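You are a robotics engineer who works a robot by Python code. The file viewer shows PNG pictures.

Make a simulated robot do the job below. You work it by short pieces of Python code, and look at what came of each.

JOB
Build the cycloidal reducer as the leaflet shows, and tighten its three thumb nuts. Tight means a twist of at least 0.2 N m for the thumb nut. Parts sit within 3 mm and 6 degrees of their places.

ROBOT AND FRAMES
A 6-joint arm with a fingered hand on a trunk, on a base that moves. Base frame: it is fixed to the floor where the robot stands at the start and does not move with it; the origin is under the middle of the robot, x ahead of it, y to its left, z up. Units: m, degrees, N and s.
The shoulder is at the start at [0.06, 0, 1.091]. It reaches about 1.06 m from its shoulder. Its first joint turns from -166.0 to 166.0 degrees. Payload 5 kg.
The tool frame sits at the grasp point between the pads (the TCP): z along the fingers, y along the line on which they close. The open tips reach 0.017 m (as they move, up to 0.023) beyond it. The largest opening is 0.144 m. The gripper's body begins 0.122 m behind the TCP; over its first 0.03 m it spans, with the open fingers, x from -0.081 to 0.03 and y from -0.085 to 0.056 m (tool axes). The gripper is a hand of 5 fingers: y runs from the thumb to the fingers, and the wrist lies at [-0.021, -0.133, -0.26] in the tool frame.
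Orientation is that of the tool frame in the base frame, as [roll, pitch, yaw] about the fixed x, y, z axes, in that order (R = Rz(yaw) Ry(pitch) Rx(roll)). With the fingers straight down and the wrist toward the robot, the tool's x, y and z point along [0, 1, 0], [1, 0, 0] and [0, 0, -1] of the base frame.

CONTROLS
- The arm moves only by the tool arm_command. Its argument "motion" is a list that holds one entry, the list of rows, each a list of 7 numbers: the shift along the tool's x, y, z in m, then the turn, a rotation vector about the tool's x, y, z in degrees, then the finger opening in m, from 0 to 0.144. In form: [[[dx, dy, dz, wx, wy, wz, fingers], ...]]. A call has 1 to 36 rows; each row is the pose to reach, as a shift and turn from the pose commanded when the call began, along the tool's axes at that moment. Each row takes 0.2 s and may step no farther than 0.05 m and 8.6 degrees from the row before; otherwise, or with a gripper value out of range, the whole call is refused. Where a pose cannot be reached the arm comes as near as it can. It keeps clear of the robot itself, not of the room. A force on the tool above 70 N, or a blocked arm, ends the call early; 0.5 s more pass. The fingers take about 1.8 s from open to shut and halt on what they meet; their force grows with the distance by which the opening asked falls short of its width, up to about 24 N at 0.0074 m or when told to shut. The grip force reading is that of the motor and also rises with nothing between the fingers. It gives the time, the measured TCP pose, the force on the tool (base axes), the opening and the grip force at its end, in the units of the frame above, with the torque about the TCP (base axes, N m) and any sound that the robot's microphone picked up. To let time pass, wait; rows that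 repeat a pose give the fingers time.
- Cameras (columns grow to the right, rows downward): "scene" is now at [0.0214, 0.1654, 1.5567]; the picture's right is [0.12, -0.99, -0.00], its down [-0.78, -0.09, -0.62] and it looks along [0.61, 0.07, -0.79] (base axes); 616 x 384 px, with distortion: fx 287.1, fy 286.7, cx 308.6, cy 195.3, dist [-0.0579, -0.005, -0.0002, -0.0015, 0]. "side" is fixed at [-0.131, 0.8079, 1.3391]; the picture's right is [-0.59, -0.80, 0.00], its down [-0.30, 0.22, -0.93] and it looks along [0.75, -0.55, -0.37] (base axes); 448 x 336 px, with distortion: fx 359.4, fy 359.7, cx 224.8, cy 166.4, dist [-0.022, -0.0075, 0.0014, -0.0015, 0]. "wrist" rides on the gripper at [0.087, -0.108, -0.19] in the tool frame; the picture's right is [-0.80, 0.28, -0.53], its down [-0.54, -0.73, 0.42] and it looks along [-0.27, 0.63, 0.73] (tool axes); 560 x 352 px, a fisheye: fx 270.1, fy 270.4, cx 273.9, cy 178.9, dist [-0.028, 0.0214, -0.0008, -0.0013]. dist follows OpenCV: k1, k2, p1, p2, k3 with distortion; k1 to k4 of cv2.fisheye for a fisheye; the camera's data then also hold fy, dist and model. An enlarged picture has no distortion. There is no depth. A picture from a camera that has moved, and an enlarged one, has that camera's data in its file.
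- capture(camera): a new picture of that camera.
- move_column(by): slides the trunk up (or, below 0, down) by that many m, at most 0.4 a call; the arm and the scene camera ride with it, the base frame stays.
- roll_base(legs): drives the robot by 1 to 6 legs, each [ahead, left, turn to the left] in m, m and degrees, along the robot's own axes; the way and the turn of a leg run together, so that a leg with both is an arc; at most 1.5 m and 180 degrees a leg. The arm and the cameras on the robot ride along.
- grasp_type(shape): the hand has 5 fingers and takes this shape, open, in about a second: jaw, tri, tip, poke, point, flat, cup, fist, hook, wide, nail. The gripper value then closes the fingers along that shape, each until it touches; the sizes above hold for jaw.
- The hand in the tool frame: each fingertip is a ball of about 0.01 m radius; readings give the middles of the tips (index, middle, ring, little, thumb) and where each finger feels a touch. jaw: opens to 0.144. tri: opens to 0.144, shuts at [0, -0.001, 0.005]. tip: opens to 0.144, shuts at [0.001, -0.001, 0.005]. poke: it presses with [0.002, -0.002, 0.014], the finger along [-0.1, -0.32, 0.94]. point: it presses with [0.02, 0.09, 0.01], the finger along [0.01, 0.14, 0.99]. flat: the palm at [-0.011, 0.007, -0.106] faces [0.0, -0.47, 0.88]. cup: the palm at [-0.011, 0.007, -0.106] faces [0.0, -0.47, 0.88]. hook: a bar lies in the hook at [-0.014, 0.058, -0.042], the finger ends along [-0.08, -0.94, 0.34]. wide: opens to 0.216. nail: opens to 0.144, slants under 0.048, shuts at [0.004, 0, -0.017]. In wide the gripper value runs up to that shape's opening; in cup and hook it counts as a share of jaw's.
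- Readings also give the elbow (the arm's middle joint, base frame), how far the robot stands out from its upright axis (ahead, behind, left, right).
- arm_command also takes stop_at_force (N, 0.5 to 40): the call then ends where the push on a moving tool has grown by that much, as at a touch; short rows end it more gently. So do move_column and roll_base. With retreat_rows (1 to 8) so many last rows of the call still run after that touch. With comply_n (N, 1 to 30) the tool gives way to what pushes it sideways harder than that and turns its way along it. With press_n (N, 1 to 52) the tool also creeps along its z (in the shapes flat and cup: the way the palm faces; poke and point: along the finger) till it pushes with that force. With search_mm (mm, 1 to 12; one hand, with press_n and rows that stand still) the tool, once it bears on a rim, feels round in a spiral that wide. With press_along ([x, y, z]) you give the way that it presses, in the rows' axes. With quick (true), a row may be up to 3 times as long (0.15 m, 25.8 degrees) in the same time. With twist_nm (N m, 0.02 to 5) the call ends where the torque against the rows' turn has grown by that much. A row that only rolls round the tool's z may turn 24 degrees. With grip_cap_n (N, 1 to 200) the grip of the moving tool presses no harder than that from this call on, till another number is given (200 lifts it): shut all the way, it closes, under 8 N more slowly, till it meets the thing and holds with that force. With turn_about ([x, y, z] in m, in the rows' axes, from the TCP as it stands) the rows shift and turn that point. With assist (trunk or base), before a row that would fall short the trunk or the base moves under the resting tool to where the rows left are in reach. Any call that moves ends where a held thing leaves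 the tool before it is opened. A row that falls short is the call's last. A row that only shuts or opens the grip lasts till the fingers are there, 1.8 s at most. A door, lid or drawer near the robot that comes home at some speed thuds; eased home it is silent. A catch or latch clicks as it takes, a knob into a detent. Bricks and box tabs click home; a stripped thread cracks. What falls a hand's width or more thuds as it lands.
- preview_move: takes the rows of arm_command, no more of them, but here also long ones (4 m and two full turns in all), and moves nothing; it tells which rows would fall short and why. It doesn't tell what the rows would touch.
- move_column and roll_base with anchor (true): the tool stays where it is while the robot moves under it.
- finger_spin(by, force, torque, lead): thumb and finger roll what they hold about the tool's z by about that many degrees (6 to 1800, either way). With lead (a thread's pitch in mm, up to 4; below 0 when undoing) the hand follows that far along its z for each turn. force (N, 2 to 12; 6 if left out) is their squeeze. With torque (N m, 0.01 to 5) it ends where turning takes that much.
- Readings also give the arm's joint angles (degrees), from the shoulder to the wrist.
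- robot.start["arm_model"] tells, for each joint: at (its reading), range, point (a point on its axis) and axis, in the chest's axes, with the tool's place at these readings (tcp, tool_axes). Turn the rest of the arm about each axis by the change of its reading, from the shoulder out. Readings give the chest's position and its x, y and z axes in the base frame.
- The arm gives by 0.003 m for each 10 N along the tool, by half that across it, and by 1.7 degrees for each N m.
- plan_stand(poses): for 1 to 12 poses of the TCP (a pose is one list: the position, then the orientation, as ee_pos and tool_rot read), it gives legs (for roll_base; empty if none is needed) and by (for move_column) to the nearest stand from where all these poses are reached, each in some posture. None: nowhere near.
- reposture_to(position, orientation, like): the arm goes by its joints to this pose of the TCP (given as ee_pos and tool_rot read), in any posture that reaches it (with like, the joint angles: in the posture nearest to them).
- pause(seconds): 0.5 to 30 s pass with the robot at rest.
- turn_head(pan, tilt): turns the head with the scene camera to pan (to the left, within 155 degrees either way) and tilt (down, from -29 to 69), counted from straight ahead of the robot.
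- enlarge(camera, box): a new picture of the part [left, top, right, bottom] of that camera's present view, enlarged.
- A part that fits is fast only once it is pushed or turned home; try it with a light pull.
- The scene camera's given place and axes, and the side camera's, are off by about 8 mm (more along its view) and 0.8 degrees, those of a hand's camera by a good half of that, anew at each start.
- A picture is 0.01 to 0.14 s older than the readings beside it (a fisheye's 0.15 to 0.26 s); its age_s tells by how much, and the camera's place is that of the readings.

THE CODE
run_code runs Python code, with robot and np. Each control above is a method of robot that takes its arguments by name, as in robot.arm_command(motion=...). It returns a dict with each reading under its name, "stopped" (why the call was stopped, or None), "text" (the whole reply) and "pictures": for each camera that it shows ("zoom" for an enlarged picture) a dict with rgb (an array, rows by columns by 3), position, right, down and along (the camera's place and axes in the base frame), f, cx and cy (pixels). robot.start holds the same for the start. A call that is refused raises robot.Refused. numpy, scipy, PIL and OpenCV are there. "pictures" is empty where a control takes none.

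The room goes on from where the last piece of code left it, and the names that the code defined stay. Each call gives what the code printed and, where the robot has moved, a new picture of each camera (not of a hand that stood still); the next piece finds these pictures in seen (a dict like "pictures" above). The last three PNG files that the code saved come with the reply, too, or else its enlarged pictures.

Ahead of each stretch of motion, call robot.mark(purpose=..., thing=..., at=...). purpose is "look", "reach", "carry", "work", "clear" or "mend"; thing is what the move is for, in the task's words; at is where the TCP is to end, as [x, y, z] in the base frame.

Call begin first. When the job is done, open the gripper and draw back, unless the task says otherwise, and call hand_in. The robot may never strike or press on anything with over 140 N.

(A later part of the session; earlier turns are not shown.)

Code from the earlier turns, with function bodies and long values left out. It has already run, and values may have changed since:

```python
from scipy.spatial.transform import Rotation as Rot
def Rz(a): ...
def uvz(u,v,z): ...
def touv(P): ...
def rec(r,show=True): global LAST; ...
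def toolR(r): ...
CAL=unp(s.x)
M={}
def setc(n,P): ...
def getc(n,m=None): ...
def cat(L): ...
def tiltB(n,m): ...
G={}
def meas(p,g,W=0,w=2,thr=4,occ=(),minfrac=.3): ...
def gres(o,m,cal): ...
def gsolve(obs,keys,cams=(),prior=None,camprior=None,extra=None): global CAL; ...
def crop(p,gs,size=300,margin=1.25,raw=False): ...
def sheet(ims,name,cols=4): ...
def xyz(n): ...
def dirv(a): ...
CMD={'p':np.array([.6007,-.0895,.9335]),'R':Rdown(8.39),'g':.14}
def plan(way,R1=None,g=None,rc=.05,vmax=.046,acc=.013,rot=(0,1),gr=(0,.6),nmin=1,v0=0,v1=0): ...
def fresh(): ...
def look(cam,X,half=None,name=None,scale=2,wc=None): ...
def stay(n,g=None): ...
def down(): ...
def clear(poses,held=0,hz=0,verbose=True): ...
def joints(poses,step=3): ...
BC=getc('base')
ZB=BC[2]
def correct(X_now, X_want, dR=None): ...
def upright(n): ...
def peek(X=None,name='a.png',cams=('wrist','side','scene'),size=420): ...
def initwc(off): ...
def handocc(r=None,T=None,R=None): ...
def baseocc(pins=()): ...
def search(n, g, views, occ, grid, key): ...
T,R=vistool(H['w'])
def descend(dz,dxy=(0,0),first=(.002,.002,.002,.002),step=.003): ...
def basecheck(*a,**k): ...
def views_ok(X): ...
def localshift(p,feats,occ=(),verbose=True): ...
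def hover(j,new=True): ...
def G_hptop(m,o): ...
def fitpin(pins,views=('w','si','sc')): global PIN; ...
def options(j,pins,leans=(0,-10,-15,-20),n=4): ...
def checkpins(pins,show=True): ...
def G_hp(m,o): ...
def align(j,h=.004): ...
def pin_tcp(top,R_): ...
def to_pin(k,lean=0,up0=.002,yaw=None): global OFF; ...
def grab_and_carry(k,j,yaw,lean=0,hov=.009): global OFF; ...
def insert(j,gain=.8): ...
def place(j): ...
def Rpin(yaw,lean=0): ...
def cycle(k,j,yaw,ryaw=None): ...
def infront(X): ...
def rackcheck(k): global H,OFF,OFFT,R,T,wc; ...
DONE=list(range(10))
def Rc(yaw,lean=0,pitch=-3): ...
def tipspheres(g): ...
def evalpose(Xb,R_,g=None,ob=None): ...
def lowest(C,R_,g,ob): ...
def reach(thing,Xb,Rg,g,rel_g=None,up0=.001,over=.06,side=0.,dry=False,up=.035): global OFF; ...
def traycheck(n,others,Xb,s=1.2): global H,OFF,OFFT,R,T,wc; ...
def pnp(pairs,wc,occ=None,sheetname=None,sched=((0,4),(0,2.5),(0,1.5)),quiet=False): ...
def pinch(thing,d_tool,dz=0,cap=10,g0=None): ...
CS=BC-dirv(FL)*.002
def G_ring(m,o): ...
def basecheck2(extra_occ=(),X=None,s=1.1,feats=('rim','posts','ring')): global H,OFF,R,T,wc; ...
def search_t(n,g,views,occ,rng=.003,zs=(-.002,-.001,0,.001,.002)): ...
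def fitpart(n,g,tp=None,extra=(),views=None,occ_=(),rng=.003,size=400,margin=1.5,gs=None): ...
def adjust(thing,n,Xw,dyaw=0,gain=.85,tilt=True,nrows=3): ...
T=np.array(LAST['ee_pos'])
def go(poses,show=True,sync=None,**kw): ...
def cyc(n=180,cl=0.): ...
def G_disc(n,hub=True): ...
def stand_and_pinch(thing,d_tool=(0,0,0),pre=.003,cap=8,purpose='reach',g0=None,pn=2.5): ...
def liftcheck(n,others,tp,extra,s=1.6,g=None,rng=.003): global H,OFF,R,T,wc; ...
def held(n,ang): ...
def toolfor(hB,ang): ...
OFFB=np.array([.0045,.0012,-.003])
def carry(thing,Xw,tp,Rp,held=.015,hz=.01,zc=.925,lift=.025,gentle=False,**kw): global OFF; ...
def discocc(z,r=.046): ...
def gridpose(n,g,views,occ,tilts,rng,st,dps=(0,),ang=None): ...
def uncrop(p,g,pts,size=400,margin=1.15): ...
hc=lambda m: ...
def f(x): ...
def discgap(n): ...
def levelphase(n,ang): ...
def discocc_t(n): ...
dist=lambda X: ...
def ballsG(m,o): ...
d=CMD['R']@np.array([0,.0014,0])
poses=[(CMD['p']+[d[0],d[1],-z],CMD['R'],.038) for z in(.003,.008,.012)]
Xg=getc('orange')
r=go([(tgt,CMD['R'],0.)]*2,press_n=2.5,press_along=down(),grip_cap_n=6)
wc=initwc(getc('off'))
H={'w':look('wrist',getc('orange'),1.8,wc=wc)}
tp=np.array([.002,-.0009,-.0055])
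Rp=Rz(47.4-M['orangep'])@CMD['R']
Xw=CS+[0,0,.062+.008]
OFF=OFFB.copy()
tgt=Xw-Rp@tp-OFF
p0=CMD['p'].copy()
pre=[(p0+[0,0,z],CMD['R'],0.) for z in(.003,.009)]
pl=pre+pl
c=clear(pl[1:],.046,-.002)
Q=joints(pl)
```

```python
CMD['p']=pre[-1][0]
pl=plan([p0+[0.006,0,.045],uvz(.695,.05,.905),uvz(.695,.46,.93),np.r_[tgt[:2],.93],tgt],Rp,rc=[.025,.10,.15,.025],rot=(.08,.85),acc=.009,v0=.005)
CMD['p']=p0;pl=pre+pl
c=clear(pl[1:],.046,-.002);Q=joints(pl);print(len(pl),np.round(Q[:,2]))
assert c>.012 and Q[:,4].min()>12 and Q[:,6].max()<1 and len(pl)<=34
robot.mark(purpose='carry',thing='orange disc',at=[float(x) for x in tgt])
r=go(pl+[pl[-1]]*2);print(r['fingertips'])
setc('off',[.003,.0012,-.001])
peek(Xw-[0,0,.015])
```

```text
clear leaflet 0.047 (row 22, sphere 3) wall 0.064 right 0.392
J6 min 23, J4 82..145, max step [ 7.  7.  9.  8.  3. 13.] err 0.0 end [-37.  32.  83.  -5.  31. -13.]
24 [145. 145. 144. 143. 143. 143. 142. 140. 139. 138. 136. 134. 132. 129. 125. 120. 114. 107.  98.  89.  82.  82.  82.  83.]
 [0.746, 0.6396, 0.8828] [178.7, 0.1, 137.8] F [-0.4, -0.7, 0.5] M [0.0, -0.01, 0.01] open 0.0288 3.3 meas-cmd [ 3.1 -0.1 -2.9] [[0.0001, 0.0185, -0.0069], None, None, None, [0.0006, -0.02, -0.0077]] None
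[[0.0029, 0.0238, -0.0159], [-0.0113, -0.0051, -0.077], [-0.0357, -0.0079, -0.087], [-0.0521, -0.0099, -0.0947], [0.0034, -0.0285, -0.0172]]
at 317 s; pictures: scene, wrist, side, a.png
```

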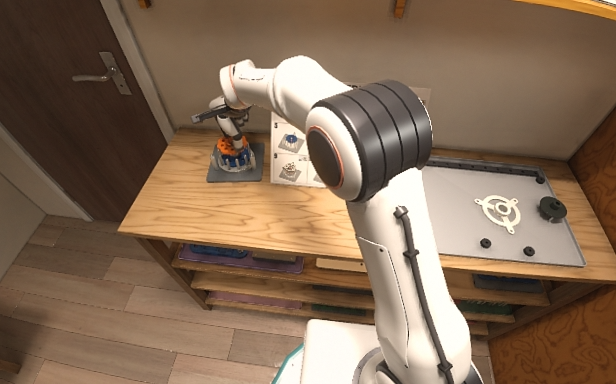

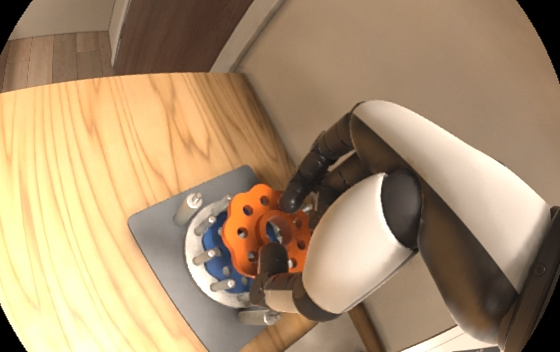

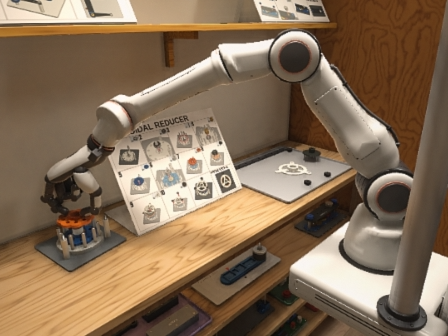

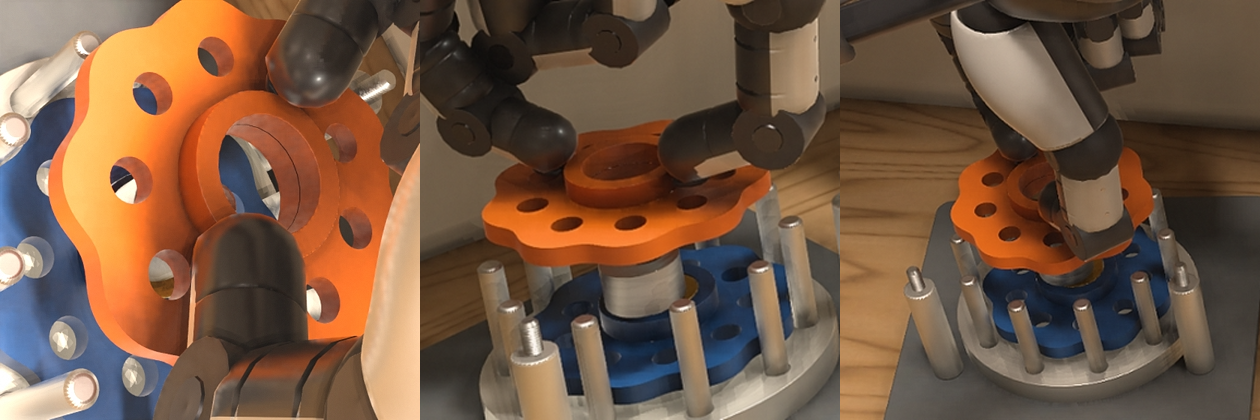

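```python
M['orangep']=47.4;M['orangetx']=M['orangety']=0
Tn=np.array(LAST['ee_pos'])+getc('off');setc('orange',Tn+toolR(LAST)@np.array([.002,-.001,-.002]))
basecheck2(discocc_t('orange'),X=getc('orange'),s=1.8)
setc('orange',T+R@np.array([.002,-.001,-.002]))
occ=[(a,b,r*.9) for a,b,r in handocc(T=T,R=R)]
C=getc('orange');ax=R[:2,0];ay=R[:2,1]
best=search('orange','orange',['w','si','sc'],occ,[{'orangex':C[0]+x,'orangey':C[1]+y,'orangez':C[2]+z,'orangetx':ax[0]*np.radians(t)+ay[0]*np.radians(s),'orangety':ax[1]*np.radians(t)+ay[1]*np.radians(s)} for x in(-.002,-.001,0,.001,.002) for y in(-.002,-.001,0,.001,.002) for z in(-.002,-.001,0,.001) for t in(-9,-6,-3,0,3,6) for s in(-3,0,3)],None)
hp=fitpart('orange','orange',None,['orangep'],views=['w','si','sc'],margin=1.1,size=500,rng=.0015)
print(discgap('orange'),levelphase('orange','orangep')[0],OFF,(getc('orange')-CS)*1e3)
```

```text
pnp [('rim', 61, 0.15), ('posts', 66, 0.25), ('ring', 57, 0.69)]
  visTCP [0.7496 0.64   0.881 ] -cmd [ 6.7  0.3 -4.7] -meas [ 3.6  0.4 -1.8] rot-meas [-0.01 -0.03 -0.12]
  fit [('w65', 176, 0.35), ('side', 229, 0.17), ('scene', 157, 0.42)] pos-BC mm [ 1.4  0.8 64.6] tilt [ 0.2 -1.2] [('orangep', 46.4012, 0.0575)] in tool [ 0.002  -0.0013 -0.0018]
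([np.float64(16.4), np.float64(17.0), np.float64(17.4), np.float64(17.6), np.float64(17.5), np.float64(16.9), np.float64(16.2), np.float64(15.8), np.float64(15.7), np.float64(15.9)], np.float64(0.05566985652058887)) 46.40280707044491 [ 0.0067  0.0003 -0.0047] [ 1.926  -1.0987 64.6115]
at 317 s; pictures: a.png
```

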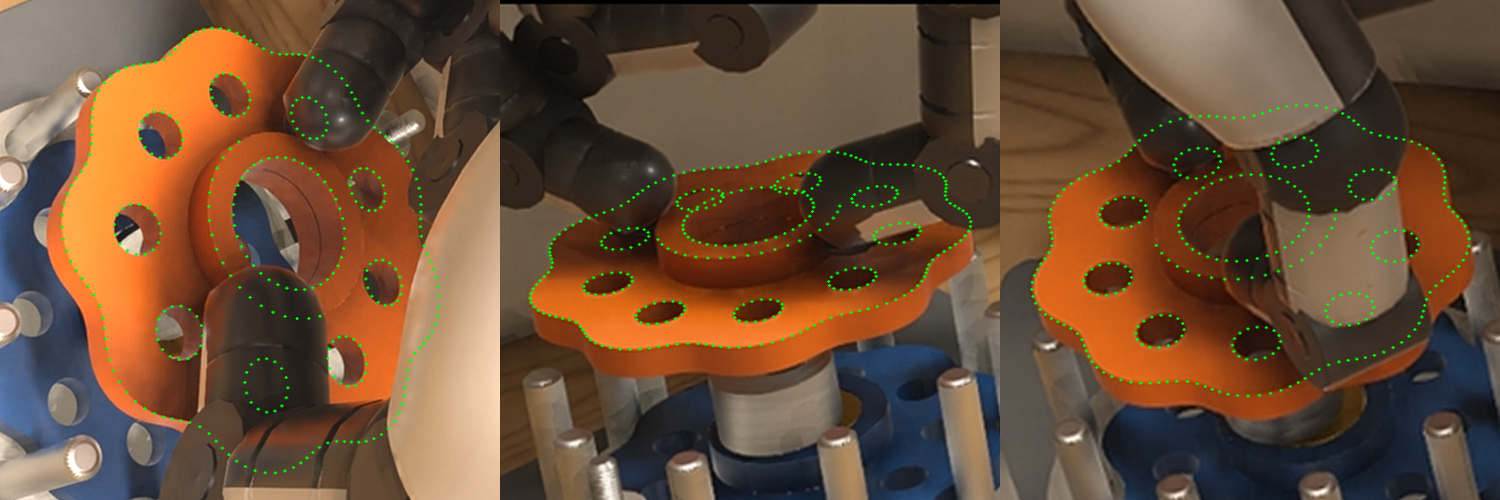

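```python
X=getc('orange');p2,R2=correct(X,np.r_[CS[:2]+[-.0003,0],ZB+.0515],Rz(.6))
dd=p2-CMD['p'];rv=Rot.from_matrix(CMD['R'].T@R2).as_rotvec()
poses=[(CMD['p']+np.r_[dd[:2]*a,dd[2]*b],CMD['R']@Rot.from_rotvec(rv*a).as_matrix(),0.) for a,b in[(.6,.15),(1,.5),(1,.85),(1,1),(1,1)]]
robot.mark(purpose='carry',thing='orange disc',at=[float(x) for x in p2])
r=go(poses)
setc('orange',CS+[0,0,.0512]);M['orangep']+=.6
basecheck2(discocc_t('orange'),X=getc('orange'),s=1.8)
hp=fitpart('orange','orange',hp,['orangep'],views=['w','si','sc'],margin=1.1,size=500,rng=.002,occ_=baseocc(DONE)[1:])
print(levelphase('orange','orangep')[0],OFF,(getc('orange')-CS)*1e3)
sv=M['orangez'];M['orangez']=ZB+.035;print(discgap('orange'));M['orangez']=sv
```

```text
[0.7438, 0.6408, 0.8716] [178.9, 0.3, 138.2] F [0.4, 0.1, 0.1] M [0.02, 0.0, 0.01] open 0.0289 3.0 meas-cmd [ 3.1 -0.  -1. ] [[0.0001, 0.0178, -0.0067], None, None, None, [0.0008, -0.0207, -0.0068]] None
  pnp [('rim', 54, 0.15), ('posts', 68, 0.26), ('ring', 50, 0.7)]
  visTCP [0.7468 0.6411 0.8712] -cmd [ 6.   0.3 -1.3] -meas [ 3.   0.3 -0.4] rot-meas [ 0.04  0.07 -0.06]
  fit [('w66', 175, 0.33), ('side', 242, 0.31), ('scene', 162, 0.27)] pos-BC mm [-0.4  2.4 52.9] tilt [ 0.3 -1.4] [('orangep', 47.0991, 0.0567)] in tool [ 0.0015 -0.0003  0.0001]
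47.10213128374931 [ 0.006   0.0003 -0.0013] [ 0.1311  0.4367 52.9022]
([np.float64(0.8), np.float64(0.5), np.float64(0.1), np.float64(0.0), np.float64(0.4), np.float64(0.7), np.float64(0.9), np.float64(1.1), np.float64(1.0), np.float64(0.9)], np.float64(0.02589148088086468))
at 318 s; pictures: scene, wrist, side, a.png
```

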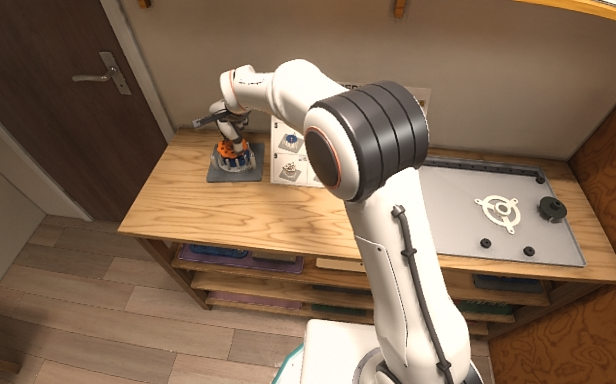

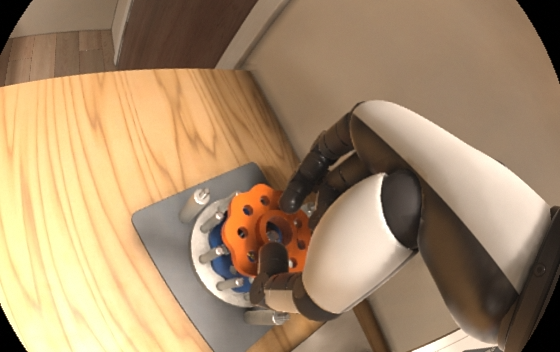

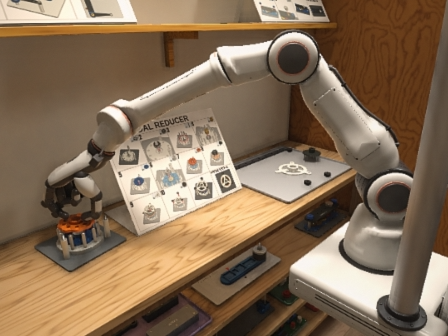

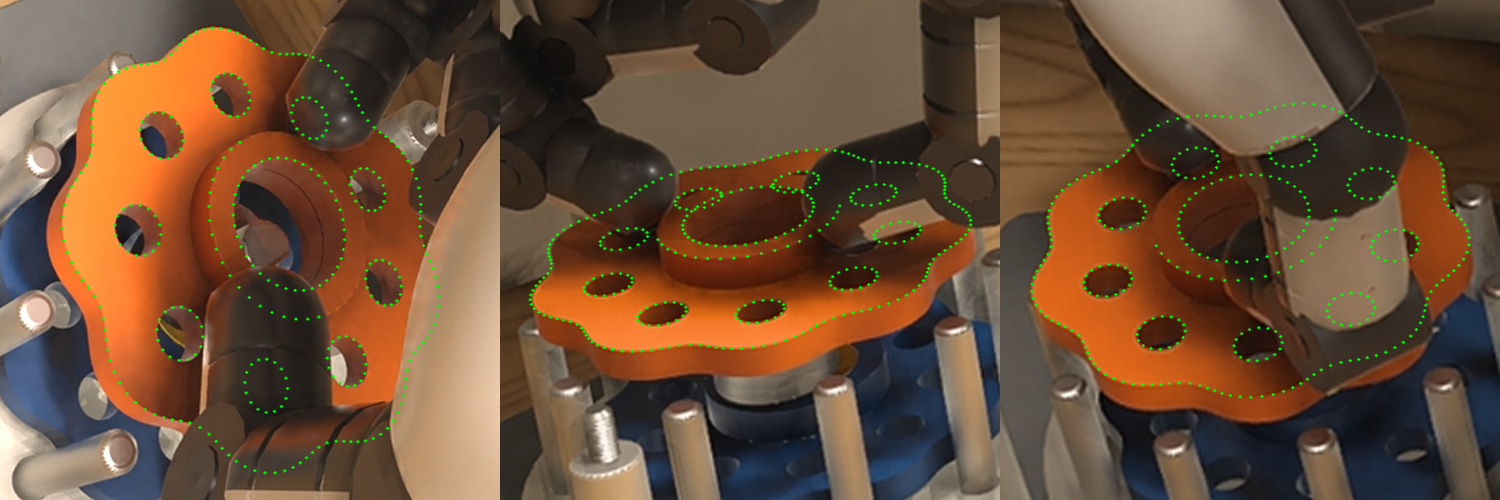

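```python
poses=descend(.019,(-.0003,-.0005),first=(.002,.002,.002,.002,.002),step=.003)
robot.mark(purpose='carry',thing='orange disc',at=[float(x) for x in poses[-1][0]])
r=go(poses,stop_at_force=3)
Tn=np.array(LAST['ee_pos'])+getc('off');setc('orange',Tn+toolR(LAST)@hp)
basecheck2(discocc_t('orange'),X=getc('orange'),s=1.8)
hp=fitpart('orange','orange',hp,['orangep'],views=['w','si','sc'],margin=1.1,size=500,rng=.002,occ_=baseocc(DONE)[1:])
print(levelphase('orange','orangep')[0],OFF,(getc('orange')-CS)*1e3,discgap('orange'))
```

```text
[0.7432, 0.6397, 0.8512] [178.9, 0.2, 138.2] F [0.1, 0.4, 0.9] M [0.0, 0.02, 0.03] open 0.0293 2.9 meas-cmd [ 2.8 -0.6 -2.4] [[0.001, 0.0179, -0.0074], None, None, None, [0.0013, -0.0201, -0.0056]] None
  pnp [('rim', 51, 0.16), ('posts', 65, 0.18), ('ring', 49, 0.62)]
  visTCP [0.7465 0.6403 0.8518] -cmd [ 6.  -0.  -1.8] -meas [3.3 0.6 0.6] rot-meas [ 0.05 -0.01 -0.09]
  fit [('w67', 153, 0.58), ('side', 206, 0.22), ('scene', 147, 0.21)] pos-BC mm [-0.8  1.6 33.2] tilt [ 0.7 -2.5] [('orangep', 46.7194, 0.0655)] in tool [ 0.0017 -0.0003  0.0004]
46.73549030248489 [ 0.006  -0.     -0.0018] [-0.2579 -0.284  33.2244] ([np.float64(0.7), np.float64(0.9), np.float64(0.8), np.float64(0.5), np.float64(0.2), np.float64(0.2), np.float64(0.2), np.float64(0.4), np.float64(0.4), np.float64(0.7)], np.float64(0.02315846607553429))
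at 320 s; pictures: scene, wrist, side, a.png
```

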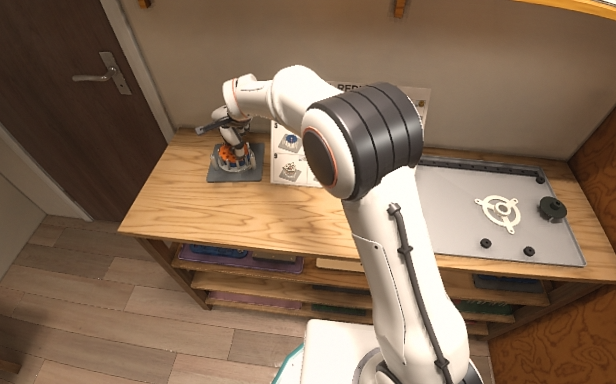

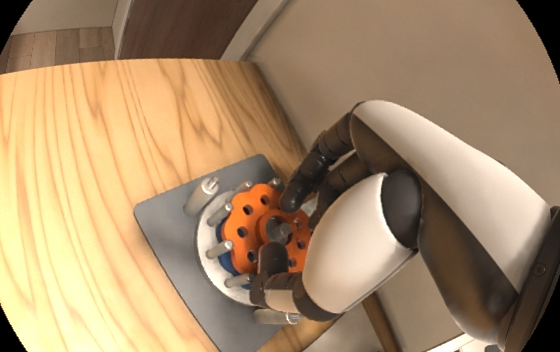

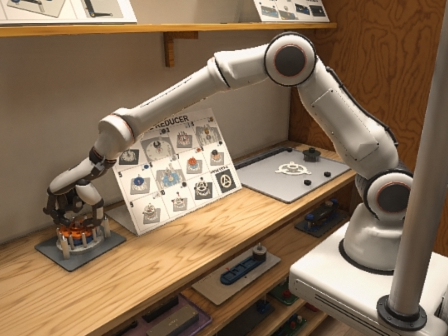

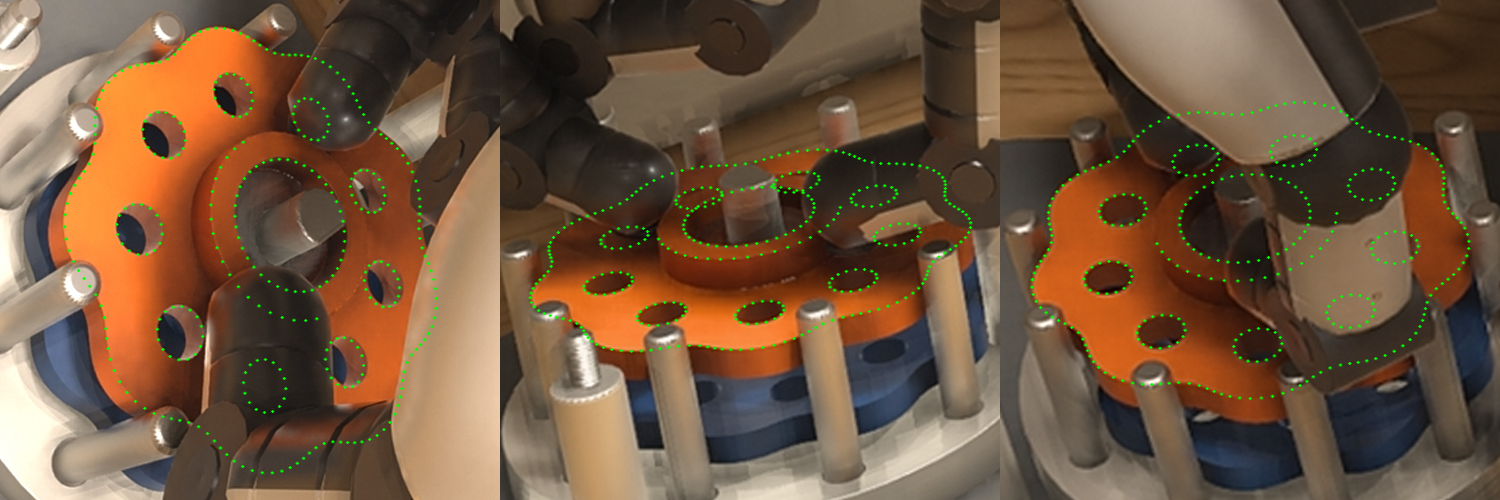

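```python
robot.mark(purpose='clear',thing='orange disc',at=[float(x) for x in CMD['p']])
r=go(stay(2,.038))
setc('orange',CS+[0,0,.0283]);M['orangetx']=M['orangety']=0
basecheck2(discocc_t('orange'),X=getc('orange'),s=1.8)
hp=fitpart('orange','orange',None,['orangep'],views=['w','si','sc'],margin=1.1,size=500,rng=.001,occ_=baseocc(DONE))
print((getc('orange')-CS)*1e3)
print({k:round(v,4) for k,v in M.items() if k.startswith('fl') or k.startswith('leg')})
```

```text
[0.743, 0.6396, 0.8514] [178.9, 0.2, 138.2] F [-0.5, -0.5, 0.9] M [0.01, -0.01, 0.01] open 0.0378 0.0 meas-cmd [ 2.6 -0.7 -2.2] None None
  pnp [('rim', 49, 0.13), ('posts', 61, 0.25), ('ring', 56, 0.67)]
  visTCP [0.7465 0.6399 0.8507] -cmd [ 6.1 -0.5 -2.9] -meas [ 3.5  0.3 -0.7] rot-meas [ 0.03  0.02 -0.11]
  fit [('w68', 172, 0.26), ('side', 198, 0.23), ('scene', 143, 0.2)] pos-BC mm [-0.7  1.9 28.5] tilt [0.1 0.2] [('orangep', 45.2589, 0.0512)] in tool [0.0022 0.0002 0.004 ]
[-0.1612  0.0124 28.4784]
{'fl': 0.03, 'flr': 0.0025, 'flR': 0.03, 'flp': 175.9821, 'flx': 0.7901, 'fly': -0.3181, 'flz': 0.8542}
at 322 s; pictures: scene, wrist, side, a.png
```

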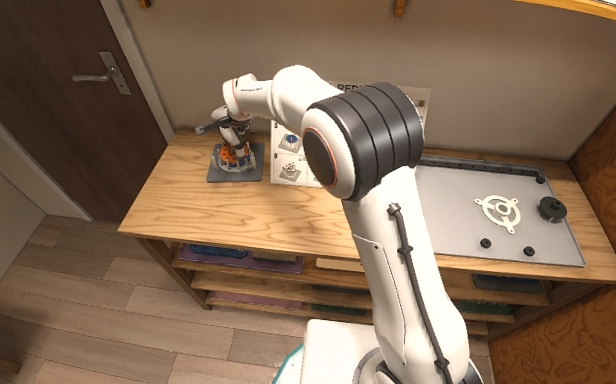

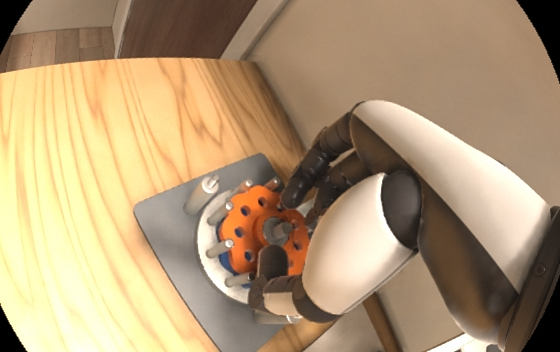

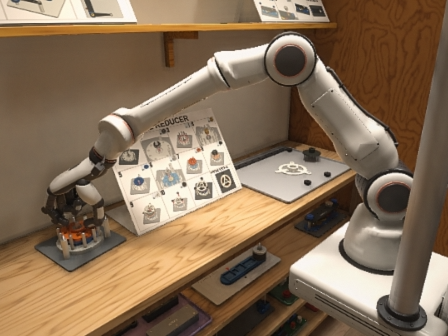

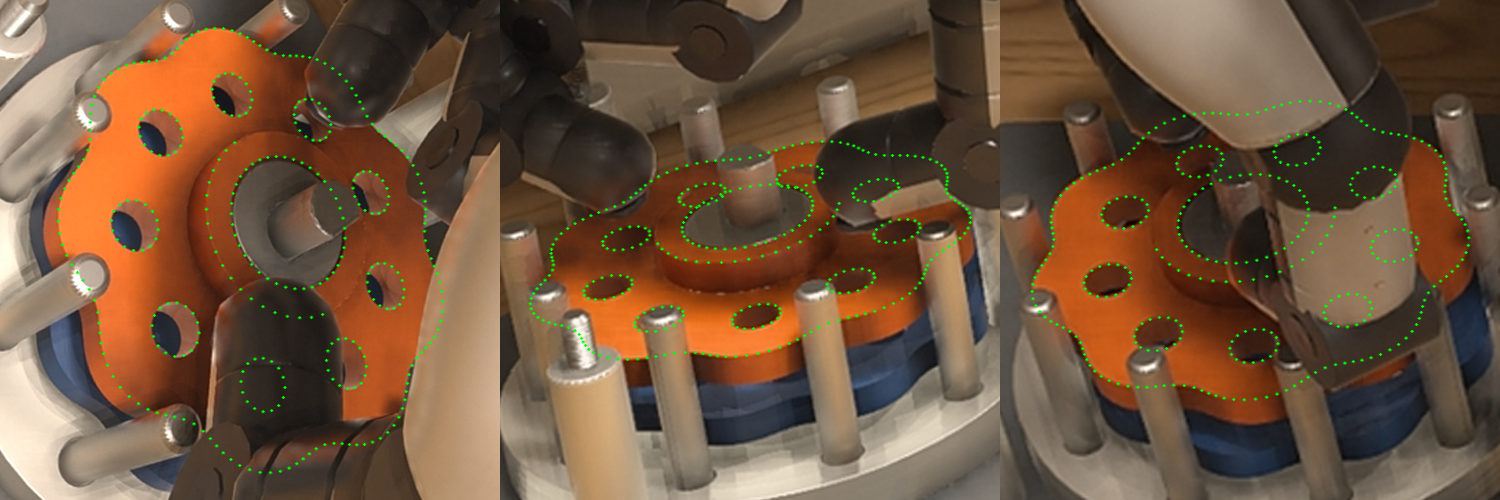

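```python
AIM=np.array([.001,-.0003,.005])
Rg=Rc(-25,0,0);Xb=getc('fl')+[0,0,.014]
print({k:round(M[k],4) for k in('fhh','ft','fhi','fhr','fR')},evalpose(getc('fl'),Rg),'|',evalpose(BC+[0,0,.054],Rz(69.5)@Rg))
sv=dict(CMD);CMD['p']=CMD['p']+[0,0,.055];CMD['g']=.144
pl=reach('output flange',Xb,Rg,.034,dry=True,up=.01,over=.05);print(len(pl),np.round([touv(p[0]) for p in pl[-9:]],3))
CMD.update(sv)
```

```text
{'fhh': 0.017, 'ft': 0.0045, 'fhi': 0.0063, 'fhr': 0.0128, 'fR': 0.0379} leaf 316 wall 188 right 74 J4 93 J5 24 J6 34 J7 -60 e 0 | leaf 43 wall 62 right 942 J4 80 J5 2 J6 34 J7 -25 e 0
clear leaflet 0.062 (row 0, sphere 21) wall 0.110 right 0.074
J6 min 27, J4 82..137, max step [7. 7. 9. 3. 3. 5.] err 0.0 end [ 51.  26.  93.  23.  35. -59.]
28 [[ 0.7   -0.198  0.931]
 [ 0.706 -0.243  0.93 ]
 [ 0.713 -0.287  0.929]
 [ 0.719 -0.332  0.928]
 [ 0.725 -0.377  0.927]
 [ 0.731 -0.414  0.922]
 [ 0.732 -0.427  0.899]
 [ 0.732 -0.427  0.882]
 [ 0.732 -0.427  0.875]]
at 322 s; pictures: none, as the robot has not moved
```

```python
tgt=CMD['p']+[0,0,.056]
robot.mark(purpose='clear',thing='orange disc',at=[float(x) for x in tgt])
r=go([(CMD['p']+[0,0,z],CMD['R'],.038) for z in(.006,.021,.043,.056)])
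robot.mark(purpose='reach',thing='output flange',at=[float(x) for x in Xb])
r=rec(robot.grasp_type(shape='tip'),False);print(r['opening'],r['contact_force'],r['ee_pos']);CMD['g']=.144
reach('output flange',Xb,Rg,.034,up=.01,over=.05)
e=traycheck('fl',['cover','nut3','nut2'],Xb,s=1.6)
for v,c in(('si','side'),('sc','scene')): H[v]=look(c,getc('fl'),1)
sheet([crop(H[v],['fl','legs'],500,1.25) for v in('w','si','sc')],'a.png',3)
```

```text
[0.742, 0.6393, 0.9083] [178.7, 0.3, 138.1] F [0.7, -0.2, 0.4] M [0.0, -0.02, 0.0] open 0.0378 0.1 meas-cmd [ 1.6 -1.  -1.3] None None
0.1376 [-0.1, -0.5, 0.6] [0.742, 0.6394, 0.9079]
clear leaflet 0.062 (row 0, sphere 21) wall 0.110 right 0.074
J6 min 27, J4 82..137, max step [7. 7. 9. 3. 3. 5.] err 0.0 end [ 51.  26.  93.  23.  35. -59.]
None [-0.4, 0.3, 0.3] None None [-0.0005, 0.028, 0.0056] [0.0002, -0.0273, 0.0041]
  pnp [('fl', 83, 0.3), ('cover', 120, 0.23), ('nut3', 51, 0.39)]
  visTCP [ 0.7876 -0.319   0.8758] -cmd [ 1.4 -1.9  0.6] -meas [ 2.8 -3.9 -0.9] rot-meas [-0.1   0.07 -0.03]
  to go (tool, mm) [0.6 2.5 2.6]
at 331 s; pictures: scene, wrist, side, a.png
```

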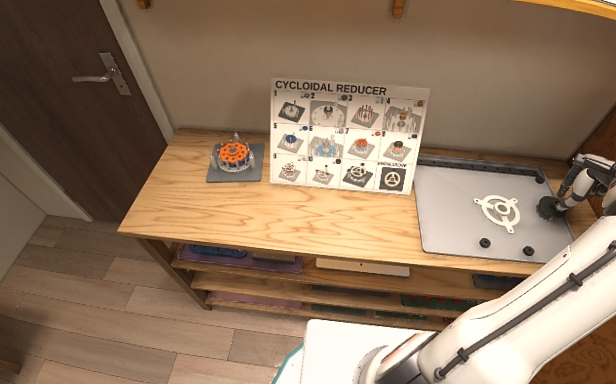

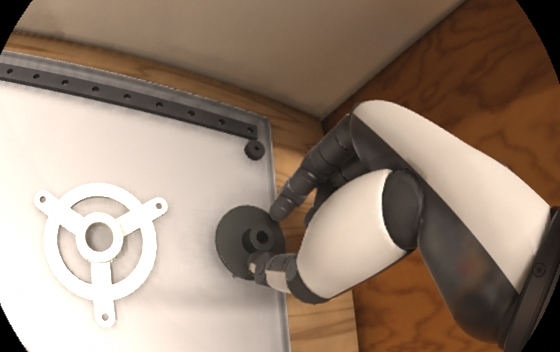

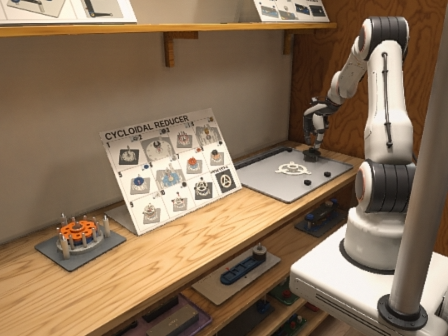

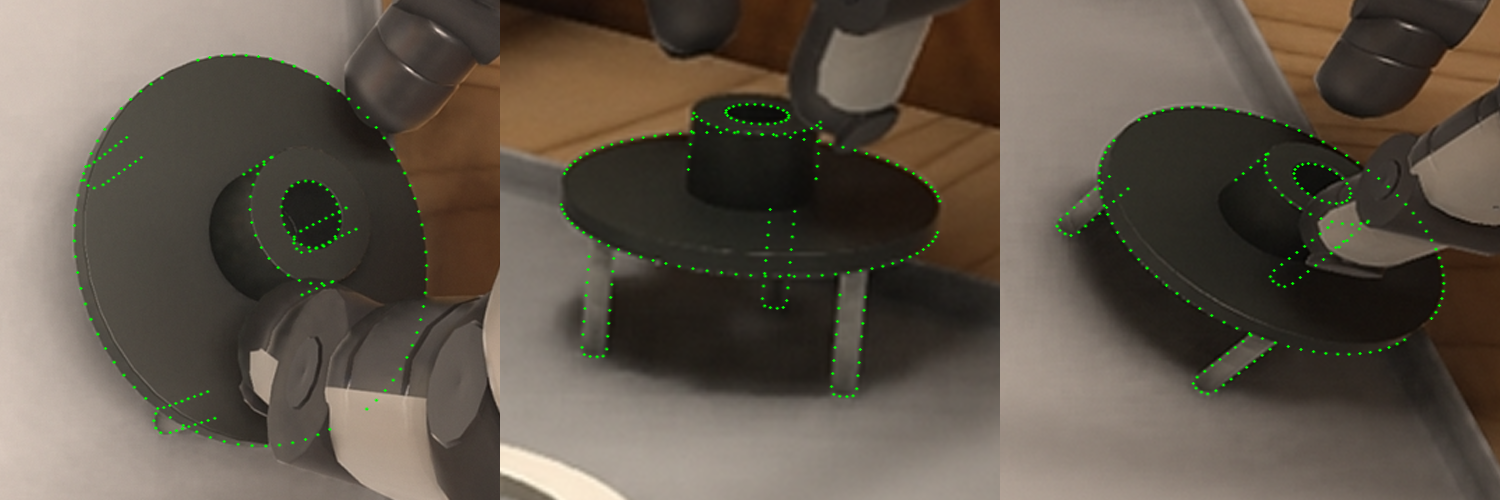

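```python
z0=LAST['ee_pos'][2];d=CMD['R']@np.array([.0004,.0015,0])
poses=[(CMD['p']+[d[0],d[1],-z],CMD['R'],.034) for z in(.003,.010,.016,.0188,.0188)]
robot.mark(purpose='reach',thing='output flange',at=[float(x) for x in poses[-1][0]])
r=go(poses);print(z0-r['ee_pos'][2])
Xg=getc('fl')-[0,0,.004];e=traycheck('fl',['cover','nut3','nut2'],Xg,s=1.6)
for v,c in(('si','side'),('sc','scene')): H[v]=look(c,getc('fl'),1)
sheet([crop(H[v],['fl'],500,1.1) for v in('w','si','sc')],'a.png',3)
```

```text
[0.7877, -0.3197, 0.8575] [179.5, 0.0, 73.1] F [1.1, 0.0, 0.5] M [-0.03, -0.06, 0.03] open 0.0329 0.0 meas-cmd [ 0.  -2.5  1.1] [[0.0035, 0.0284, 0.0174], None, None, None, None] None
0.019199999999999995
  pnp [('fl', 83, 0.3), ('cover', 109, 0.23), ('nut3', 49, 0.42)]
  visTCP [ 0.7906 -0.3201  0.856 ] -cmd [ 3.  -2.9 -0.5] -meas [ 2.9 -0.4 -1.5] rot-meas [-0.03  0.04 -0.  ]
  to go (tool, mm) [ 0.8 -0.8  0.7]
at 332 s; pictures: scene, wrist, side, a.png
```

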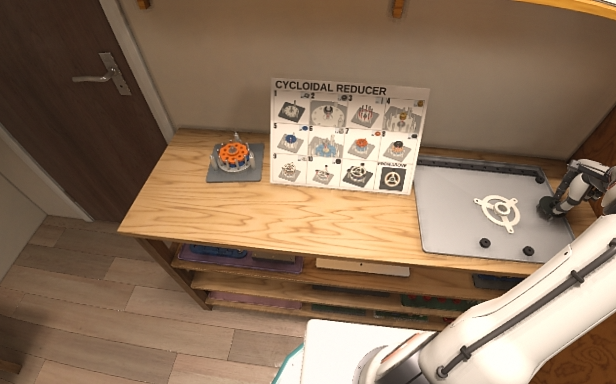

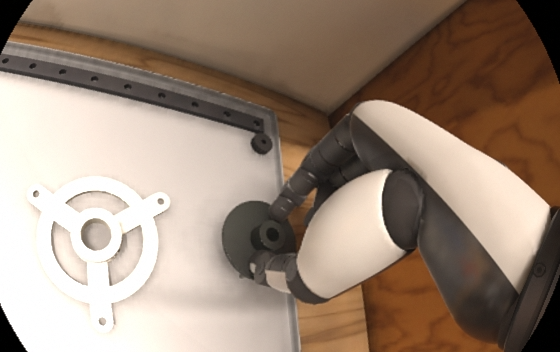

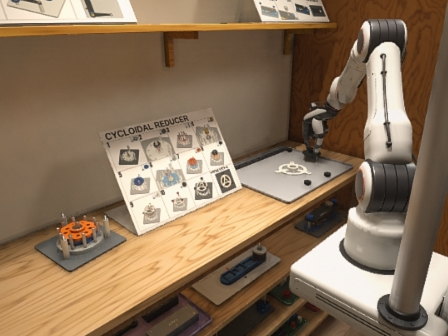

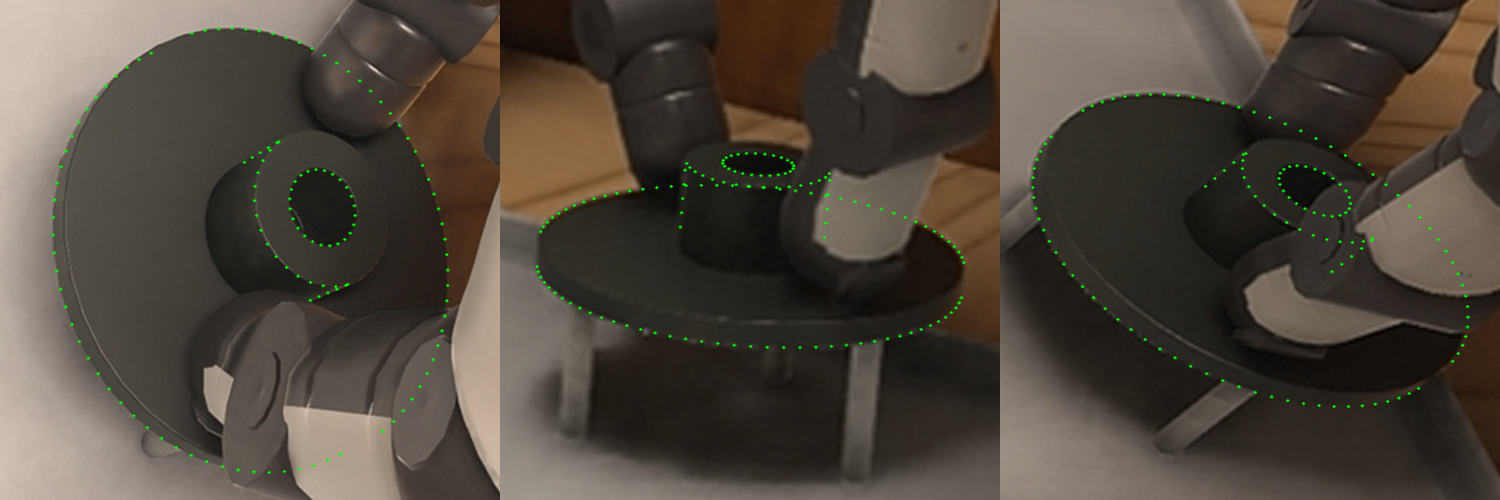

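```python
r=pinch('output flange',(.0006,-.0004,0),cap=8)
peek(getc('fl')-[0,0,.015])
```

```text
grip [0.7871, -0.3167, 0.8567] 0.021 8.4 [-0.6, 0.3, 0.2] [[0.0001, 0.0109, 0.0075], None, None, None, [0.0003, -0.0149, 0.0046]] [0.0019, 0.018, 0.0059] [-0.0003, -0.0253, 0.0042]
at 333 s; pictures: scene, wrist, side, a.png
```

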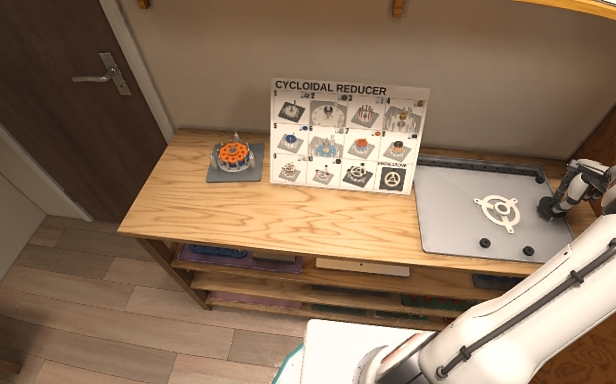

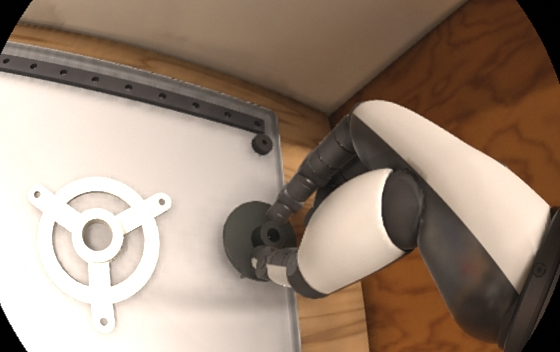

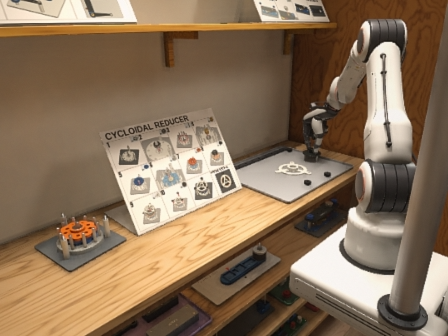

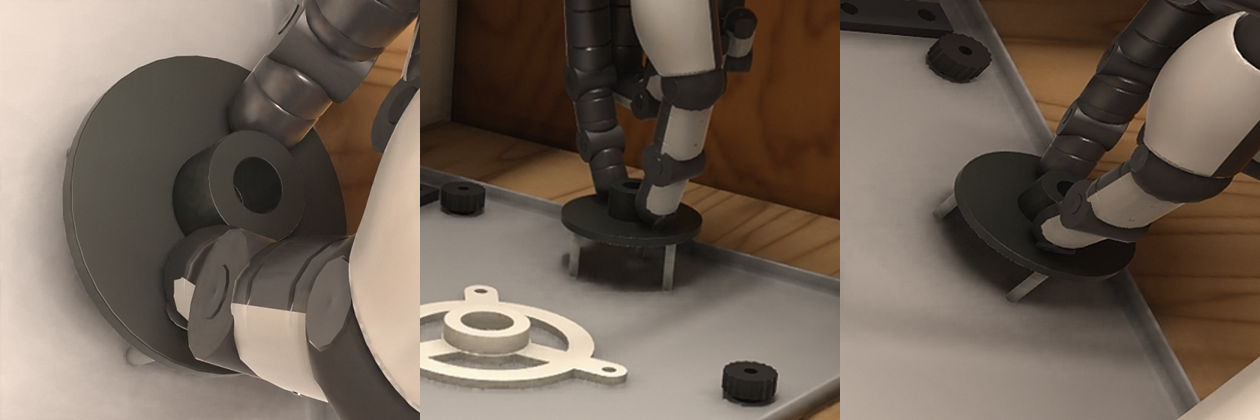

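```python
tp=np.array([.0008,-.0018,.0015])
Rp=Rz(125.6-M['flp'])@Rz(120)@CMD['R'];Xw=BC+[0,0,.044+.0515]
print(np.degrees(Rot.from_matrix(Rp@CMD['R'].T).as_rotvec()))
OFF=OFFB.copy()+[.001,-.0008,-.001];tgt=Xw-Rp@tp-OFF
p0=CMD['p'].copy();pre=[(p0+[0,0,z],CMD['R'],0.) for z in(.003,.010)]
CMD['p']=pre[-1][0]
pl=plan([p0+[0,0,.06],uvz(.69,-.06,.945),uvz(.69,.47,.962),np.r_[tgt[:2],.962],tgt],Rp,rc=[.03,.2,.16,.025],rot=(.12,.88),acc=.010,v0=.006)
CMD['p']=p0;pl=pre+pl
c=min(clear(pl[1:],.038,.022),clear(pl[1:],.033,.053));Q=joints(pl);print(len(pl))
assert c>.012 and Q[:,4].min()>12 and Q[:,6].max()<1 and len(pl)<=34
robot.mark(purpose='carry',thing='output flange',at=[float(x) for x in tgt])
r=go(pl+[pl[-1]]*2);print(r['fingertips'])
setc('off',[.003,.0007,-.001])
peek(Xw-[0,0,.035])
```

```text
[-0.     -0.     69.6179]
clear leaflet 0.055 (row 28, sphere 3) wall 0.061 right 0.076
clear leaflet 0.055 (row 28, sphere 3) wall 0.061 right 0.076
J6 min 33, J4 77..133, max step [ 6.  7. 10.  3.  3.  3.] err 0.0 end [-36.  32.  78.  -1.  39. -24.]
30
 [0.7453, 0.6393, 0.9186] [179.7, 0.3, 142.8] F [0.1, 0.7, -0.5] M [-0.03, -0.01, 0.01] open 0.0222 8.1 meas-cmd [ 3.2 -0.8 -0.6] [[0.0008, 0.0101, 0.0048], None, None, None, [-0.0003, -0.0138, 0.0042]] None
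[[0.0014, 0.019, 0.0057], [-0.0122, -0.0026, -0.084], [-0.0349, -0.0062, -0.0934], [-0.0523, -0.0084, -0.1004], [0.0004, -0.023, 0.0042]]
at 340 s; pictures: scene, wrist, side, a.png
```

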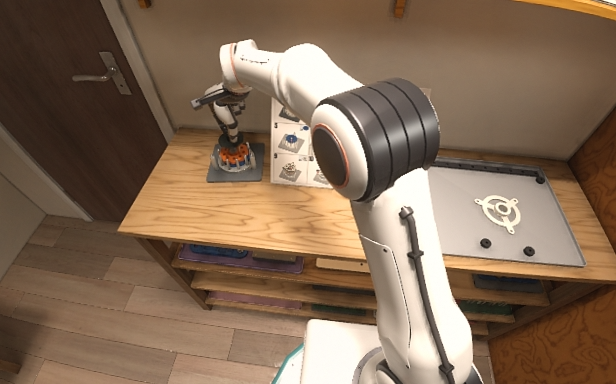

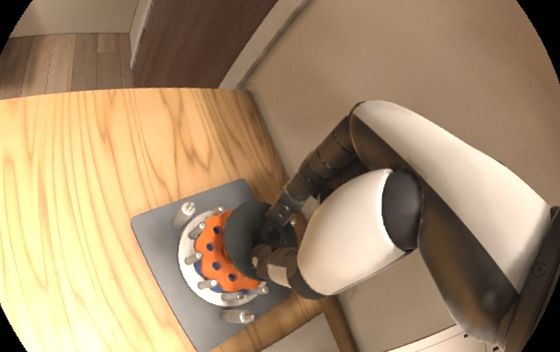

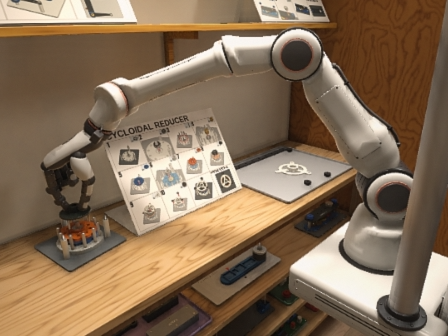

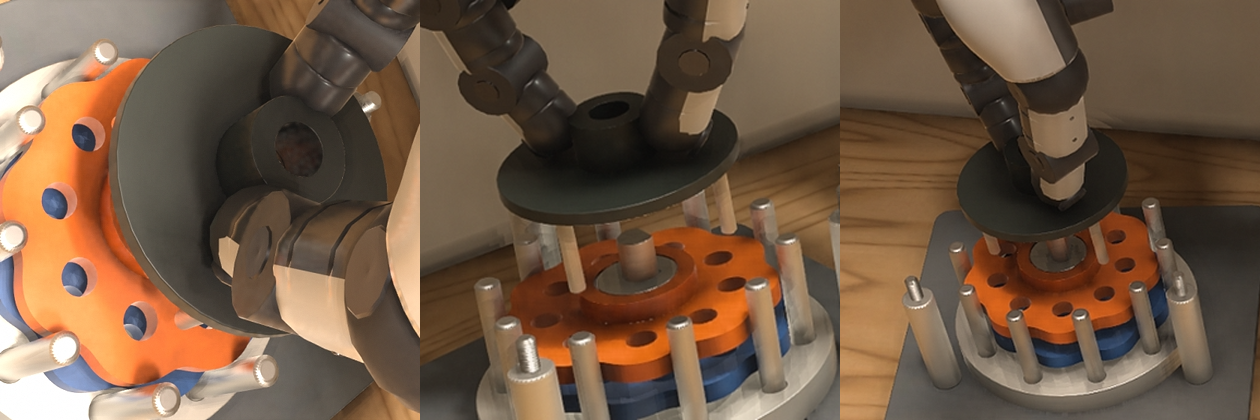

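```python
G['flall']=lambda m,o:cat([G['fl'](m,o),G['legs'](m,o)])
def flocc():
    C=getc('fl');z=tiltB('fl',M)[:,2];C1=C-z*.019
    return [(C1+dirv(a)*.031,C1+dirv(a+30)*.031,.006) for a in range(0,360,30)]+[(C1+dirv(a)*.02,C1+dirv(a+45)*.02,.006) for a in range(0,360,45)]+[(C1+dirv(a)*.01,C1+dirv(a+90)*.01,.006) for a in range(0,360,90)]
def flfit(tp,rng=.003,legs=True):
    global hp
    Tn=np.array(LAST['ee_pos'])+getc('off');setc('fl',Tn+toolR(LAST)@np.array(tp))
    basecheck2(flocc()+discocc(.028)+discocc(.012),X=getc('fl')-[0,0,.02],s=1.8)
    hp=fitpart('fl','fl',tp,[],views=['w','si','sc'],margin=1.1,size=500,rng=rng,gs='flall')
    if legs:
        occ=[(a,b,r*.9) for a,b,r in handocc(T=T,R=R)]+flocc()+baseocc(DONE)[1:]
        p0=M['flp'];search('fl','legs',['si','sc'],occ,[{'flp':p0+a} for a in np.arange(-6,6.1,.5)],None)
        for w in(2,1.5,1.2):
            obs=[o for o in[meas(H[v],'legs',0,w,2.,occ,.1) for v in('si','sc')]+[meas(H[v],'fl',0,w,2.5,[(a,b,r*.9) for a,b,r in handocc(T=T,R=R)],.1) for v in('w','si','sc')] if o is not None and len(o['e'])]
            sd=gsolve(obs,xyz('fl')+['fltx','flty','flp'],prior={'flp':(p0,10)})
        print([(len(o['e']),round(float(np.median(np.abs(gres(o,M,CAL)))),2)) for o in obs],'flp',round(M['flp'],2),round(float(sd['flp']),2))
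    z=tiltB('fl',M)[:,2];C=getc('fl');hp=R.T@(C-T)
    print('top',np.round((C-BC)*1e3,2),'plate bottom',np.round((C-z*.0215-BC)*1e3,2),'leg tips',np.round((C-z*.0515-BC)*1e3,2),'tilt',np.round(np.degrees([M['fltx'],M['flty']]),2))
    sheet([crop(H[v],'flall',520,1.1) for v in('w','si','sc')],'a.png',3)
M['flp']=125.6;M['fltx']=M['flty']=0
flfit(tp)
```

```text
pnp [('rim', 82, 0.18), ('posts', 83, 0.26), ('ring', 78, 0.55)]
  visTCP [0.7477 0.6402 0.9179] -cmd [ 5.6  0.  -1.2] -meas [ 2.4  0.9 -0.7] rot-meas [-0.02  0.02 -0.05]
  fit [('w71', 83, 0.36), ('side', 92, 0.16), ('scene', 67, 0.14)] pos-BC mm [ 0.8  0.7 98.4] tilt [-0.1  1.3] [] in tool [ 0.0009 -0.0005  0.0013]
[(39, 0.26), (32, 0.13), (78, 0.34), (91, 0.17), (64, 0.14)] flp 126.76 0.13
top [ 0.78  0.72 98.46] plate bottom [ 0.83  0.23 76.97] leg tips [ 0.9  -0.46 46.98] tilt [-0.13  1.32]
at 340 s; pictures: a.png
```

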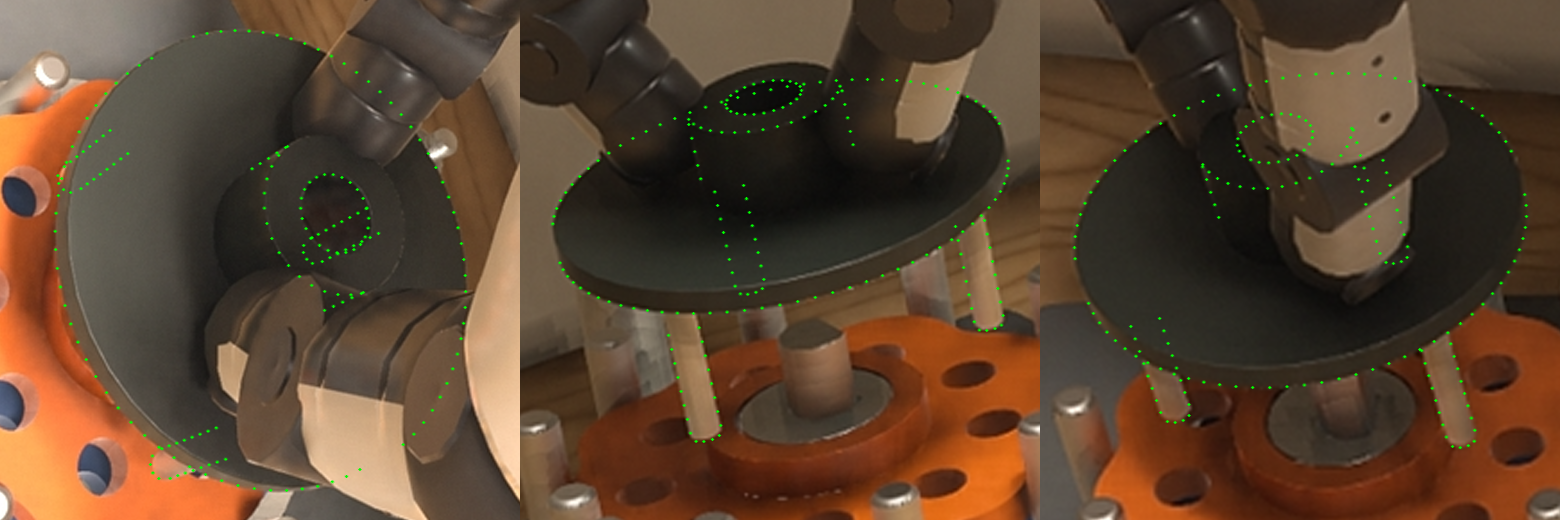

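```python
X=getc('fl');p2,R2=correct(X,np.r_[BC[:2]+[-.0004,.0006],ZB+.0515+.0245],Rz(-.7)@upright('fl'))
dd=p2-CMD['p'];rv=Rot.from_matrix(CMD['R'].T@R2).as_rotvec()
poses=[(CMD['p']+np.r_[dd[:2]*a,-b],CMD['R']@Rot.from_rotvec(rv*a).as_matrix(),0.) for a,b in[(.6,.003),(1,.008),(1,.013),(1,.016),(1,.019),(1,-dd[2])]]
robot.mark(purpose='carry',thing='output flange',at=[float(x) for x in p2])
r=go(poses,stop_at_force=3)
M['fltx']=M['flty']=0;M['flp']=126.1
flfit(hp,.002)
```

```text
[0.7439, 0.6394, 0.8955] [179.2, -0.6, 141.9] F [0.5, 0.1, -0.5] M [0.01, 0.01, 0.01] open 0.0222 7.5 meas-cmd [ 3.  -0.6 -1.2] [[0.001, 0.0107, 0.0052], None, None, None, [0.0003, -0.0141, 0.004]] None
  pnp [('rim', 73, 0.2), ('posts', 90, 0.19), ('ring', 73, 0.52)]
  visTCP [0.7467 0.6397 0.8952] -cmd [ 5.8 -0.3 -1.5] -meas [ 2.8  0.3 -0.3] rot-meas [-0.01  0.02  0.05]
  fit [('w72', 79, 0.41), ('side', 90, 0.2), ('scene', 67, 0.23)] pos-BC mm [ 0.1  0.4 75. ] tilt [0.3 0.2] [] in tool [ 0.0008 -0.0003  0.002 ]
[(24, 0.21), (25, 0.13), (72, 0.36), (89, 0.18), (65, 0.23)] flp 126.0 0.13
top [ 0.12  0.38 74.97] plate bottom [-0.05  0.29 53.47] leg tips [-0.28  0.17 23.47] tilt [0.45 0.23]
at 342 s; pictures: scene, wrist, side, a.png
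```

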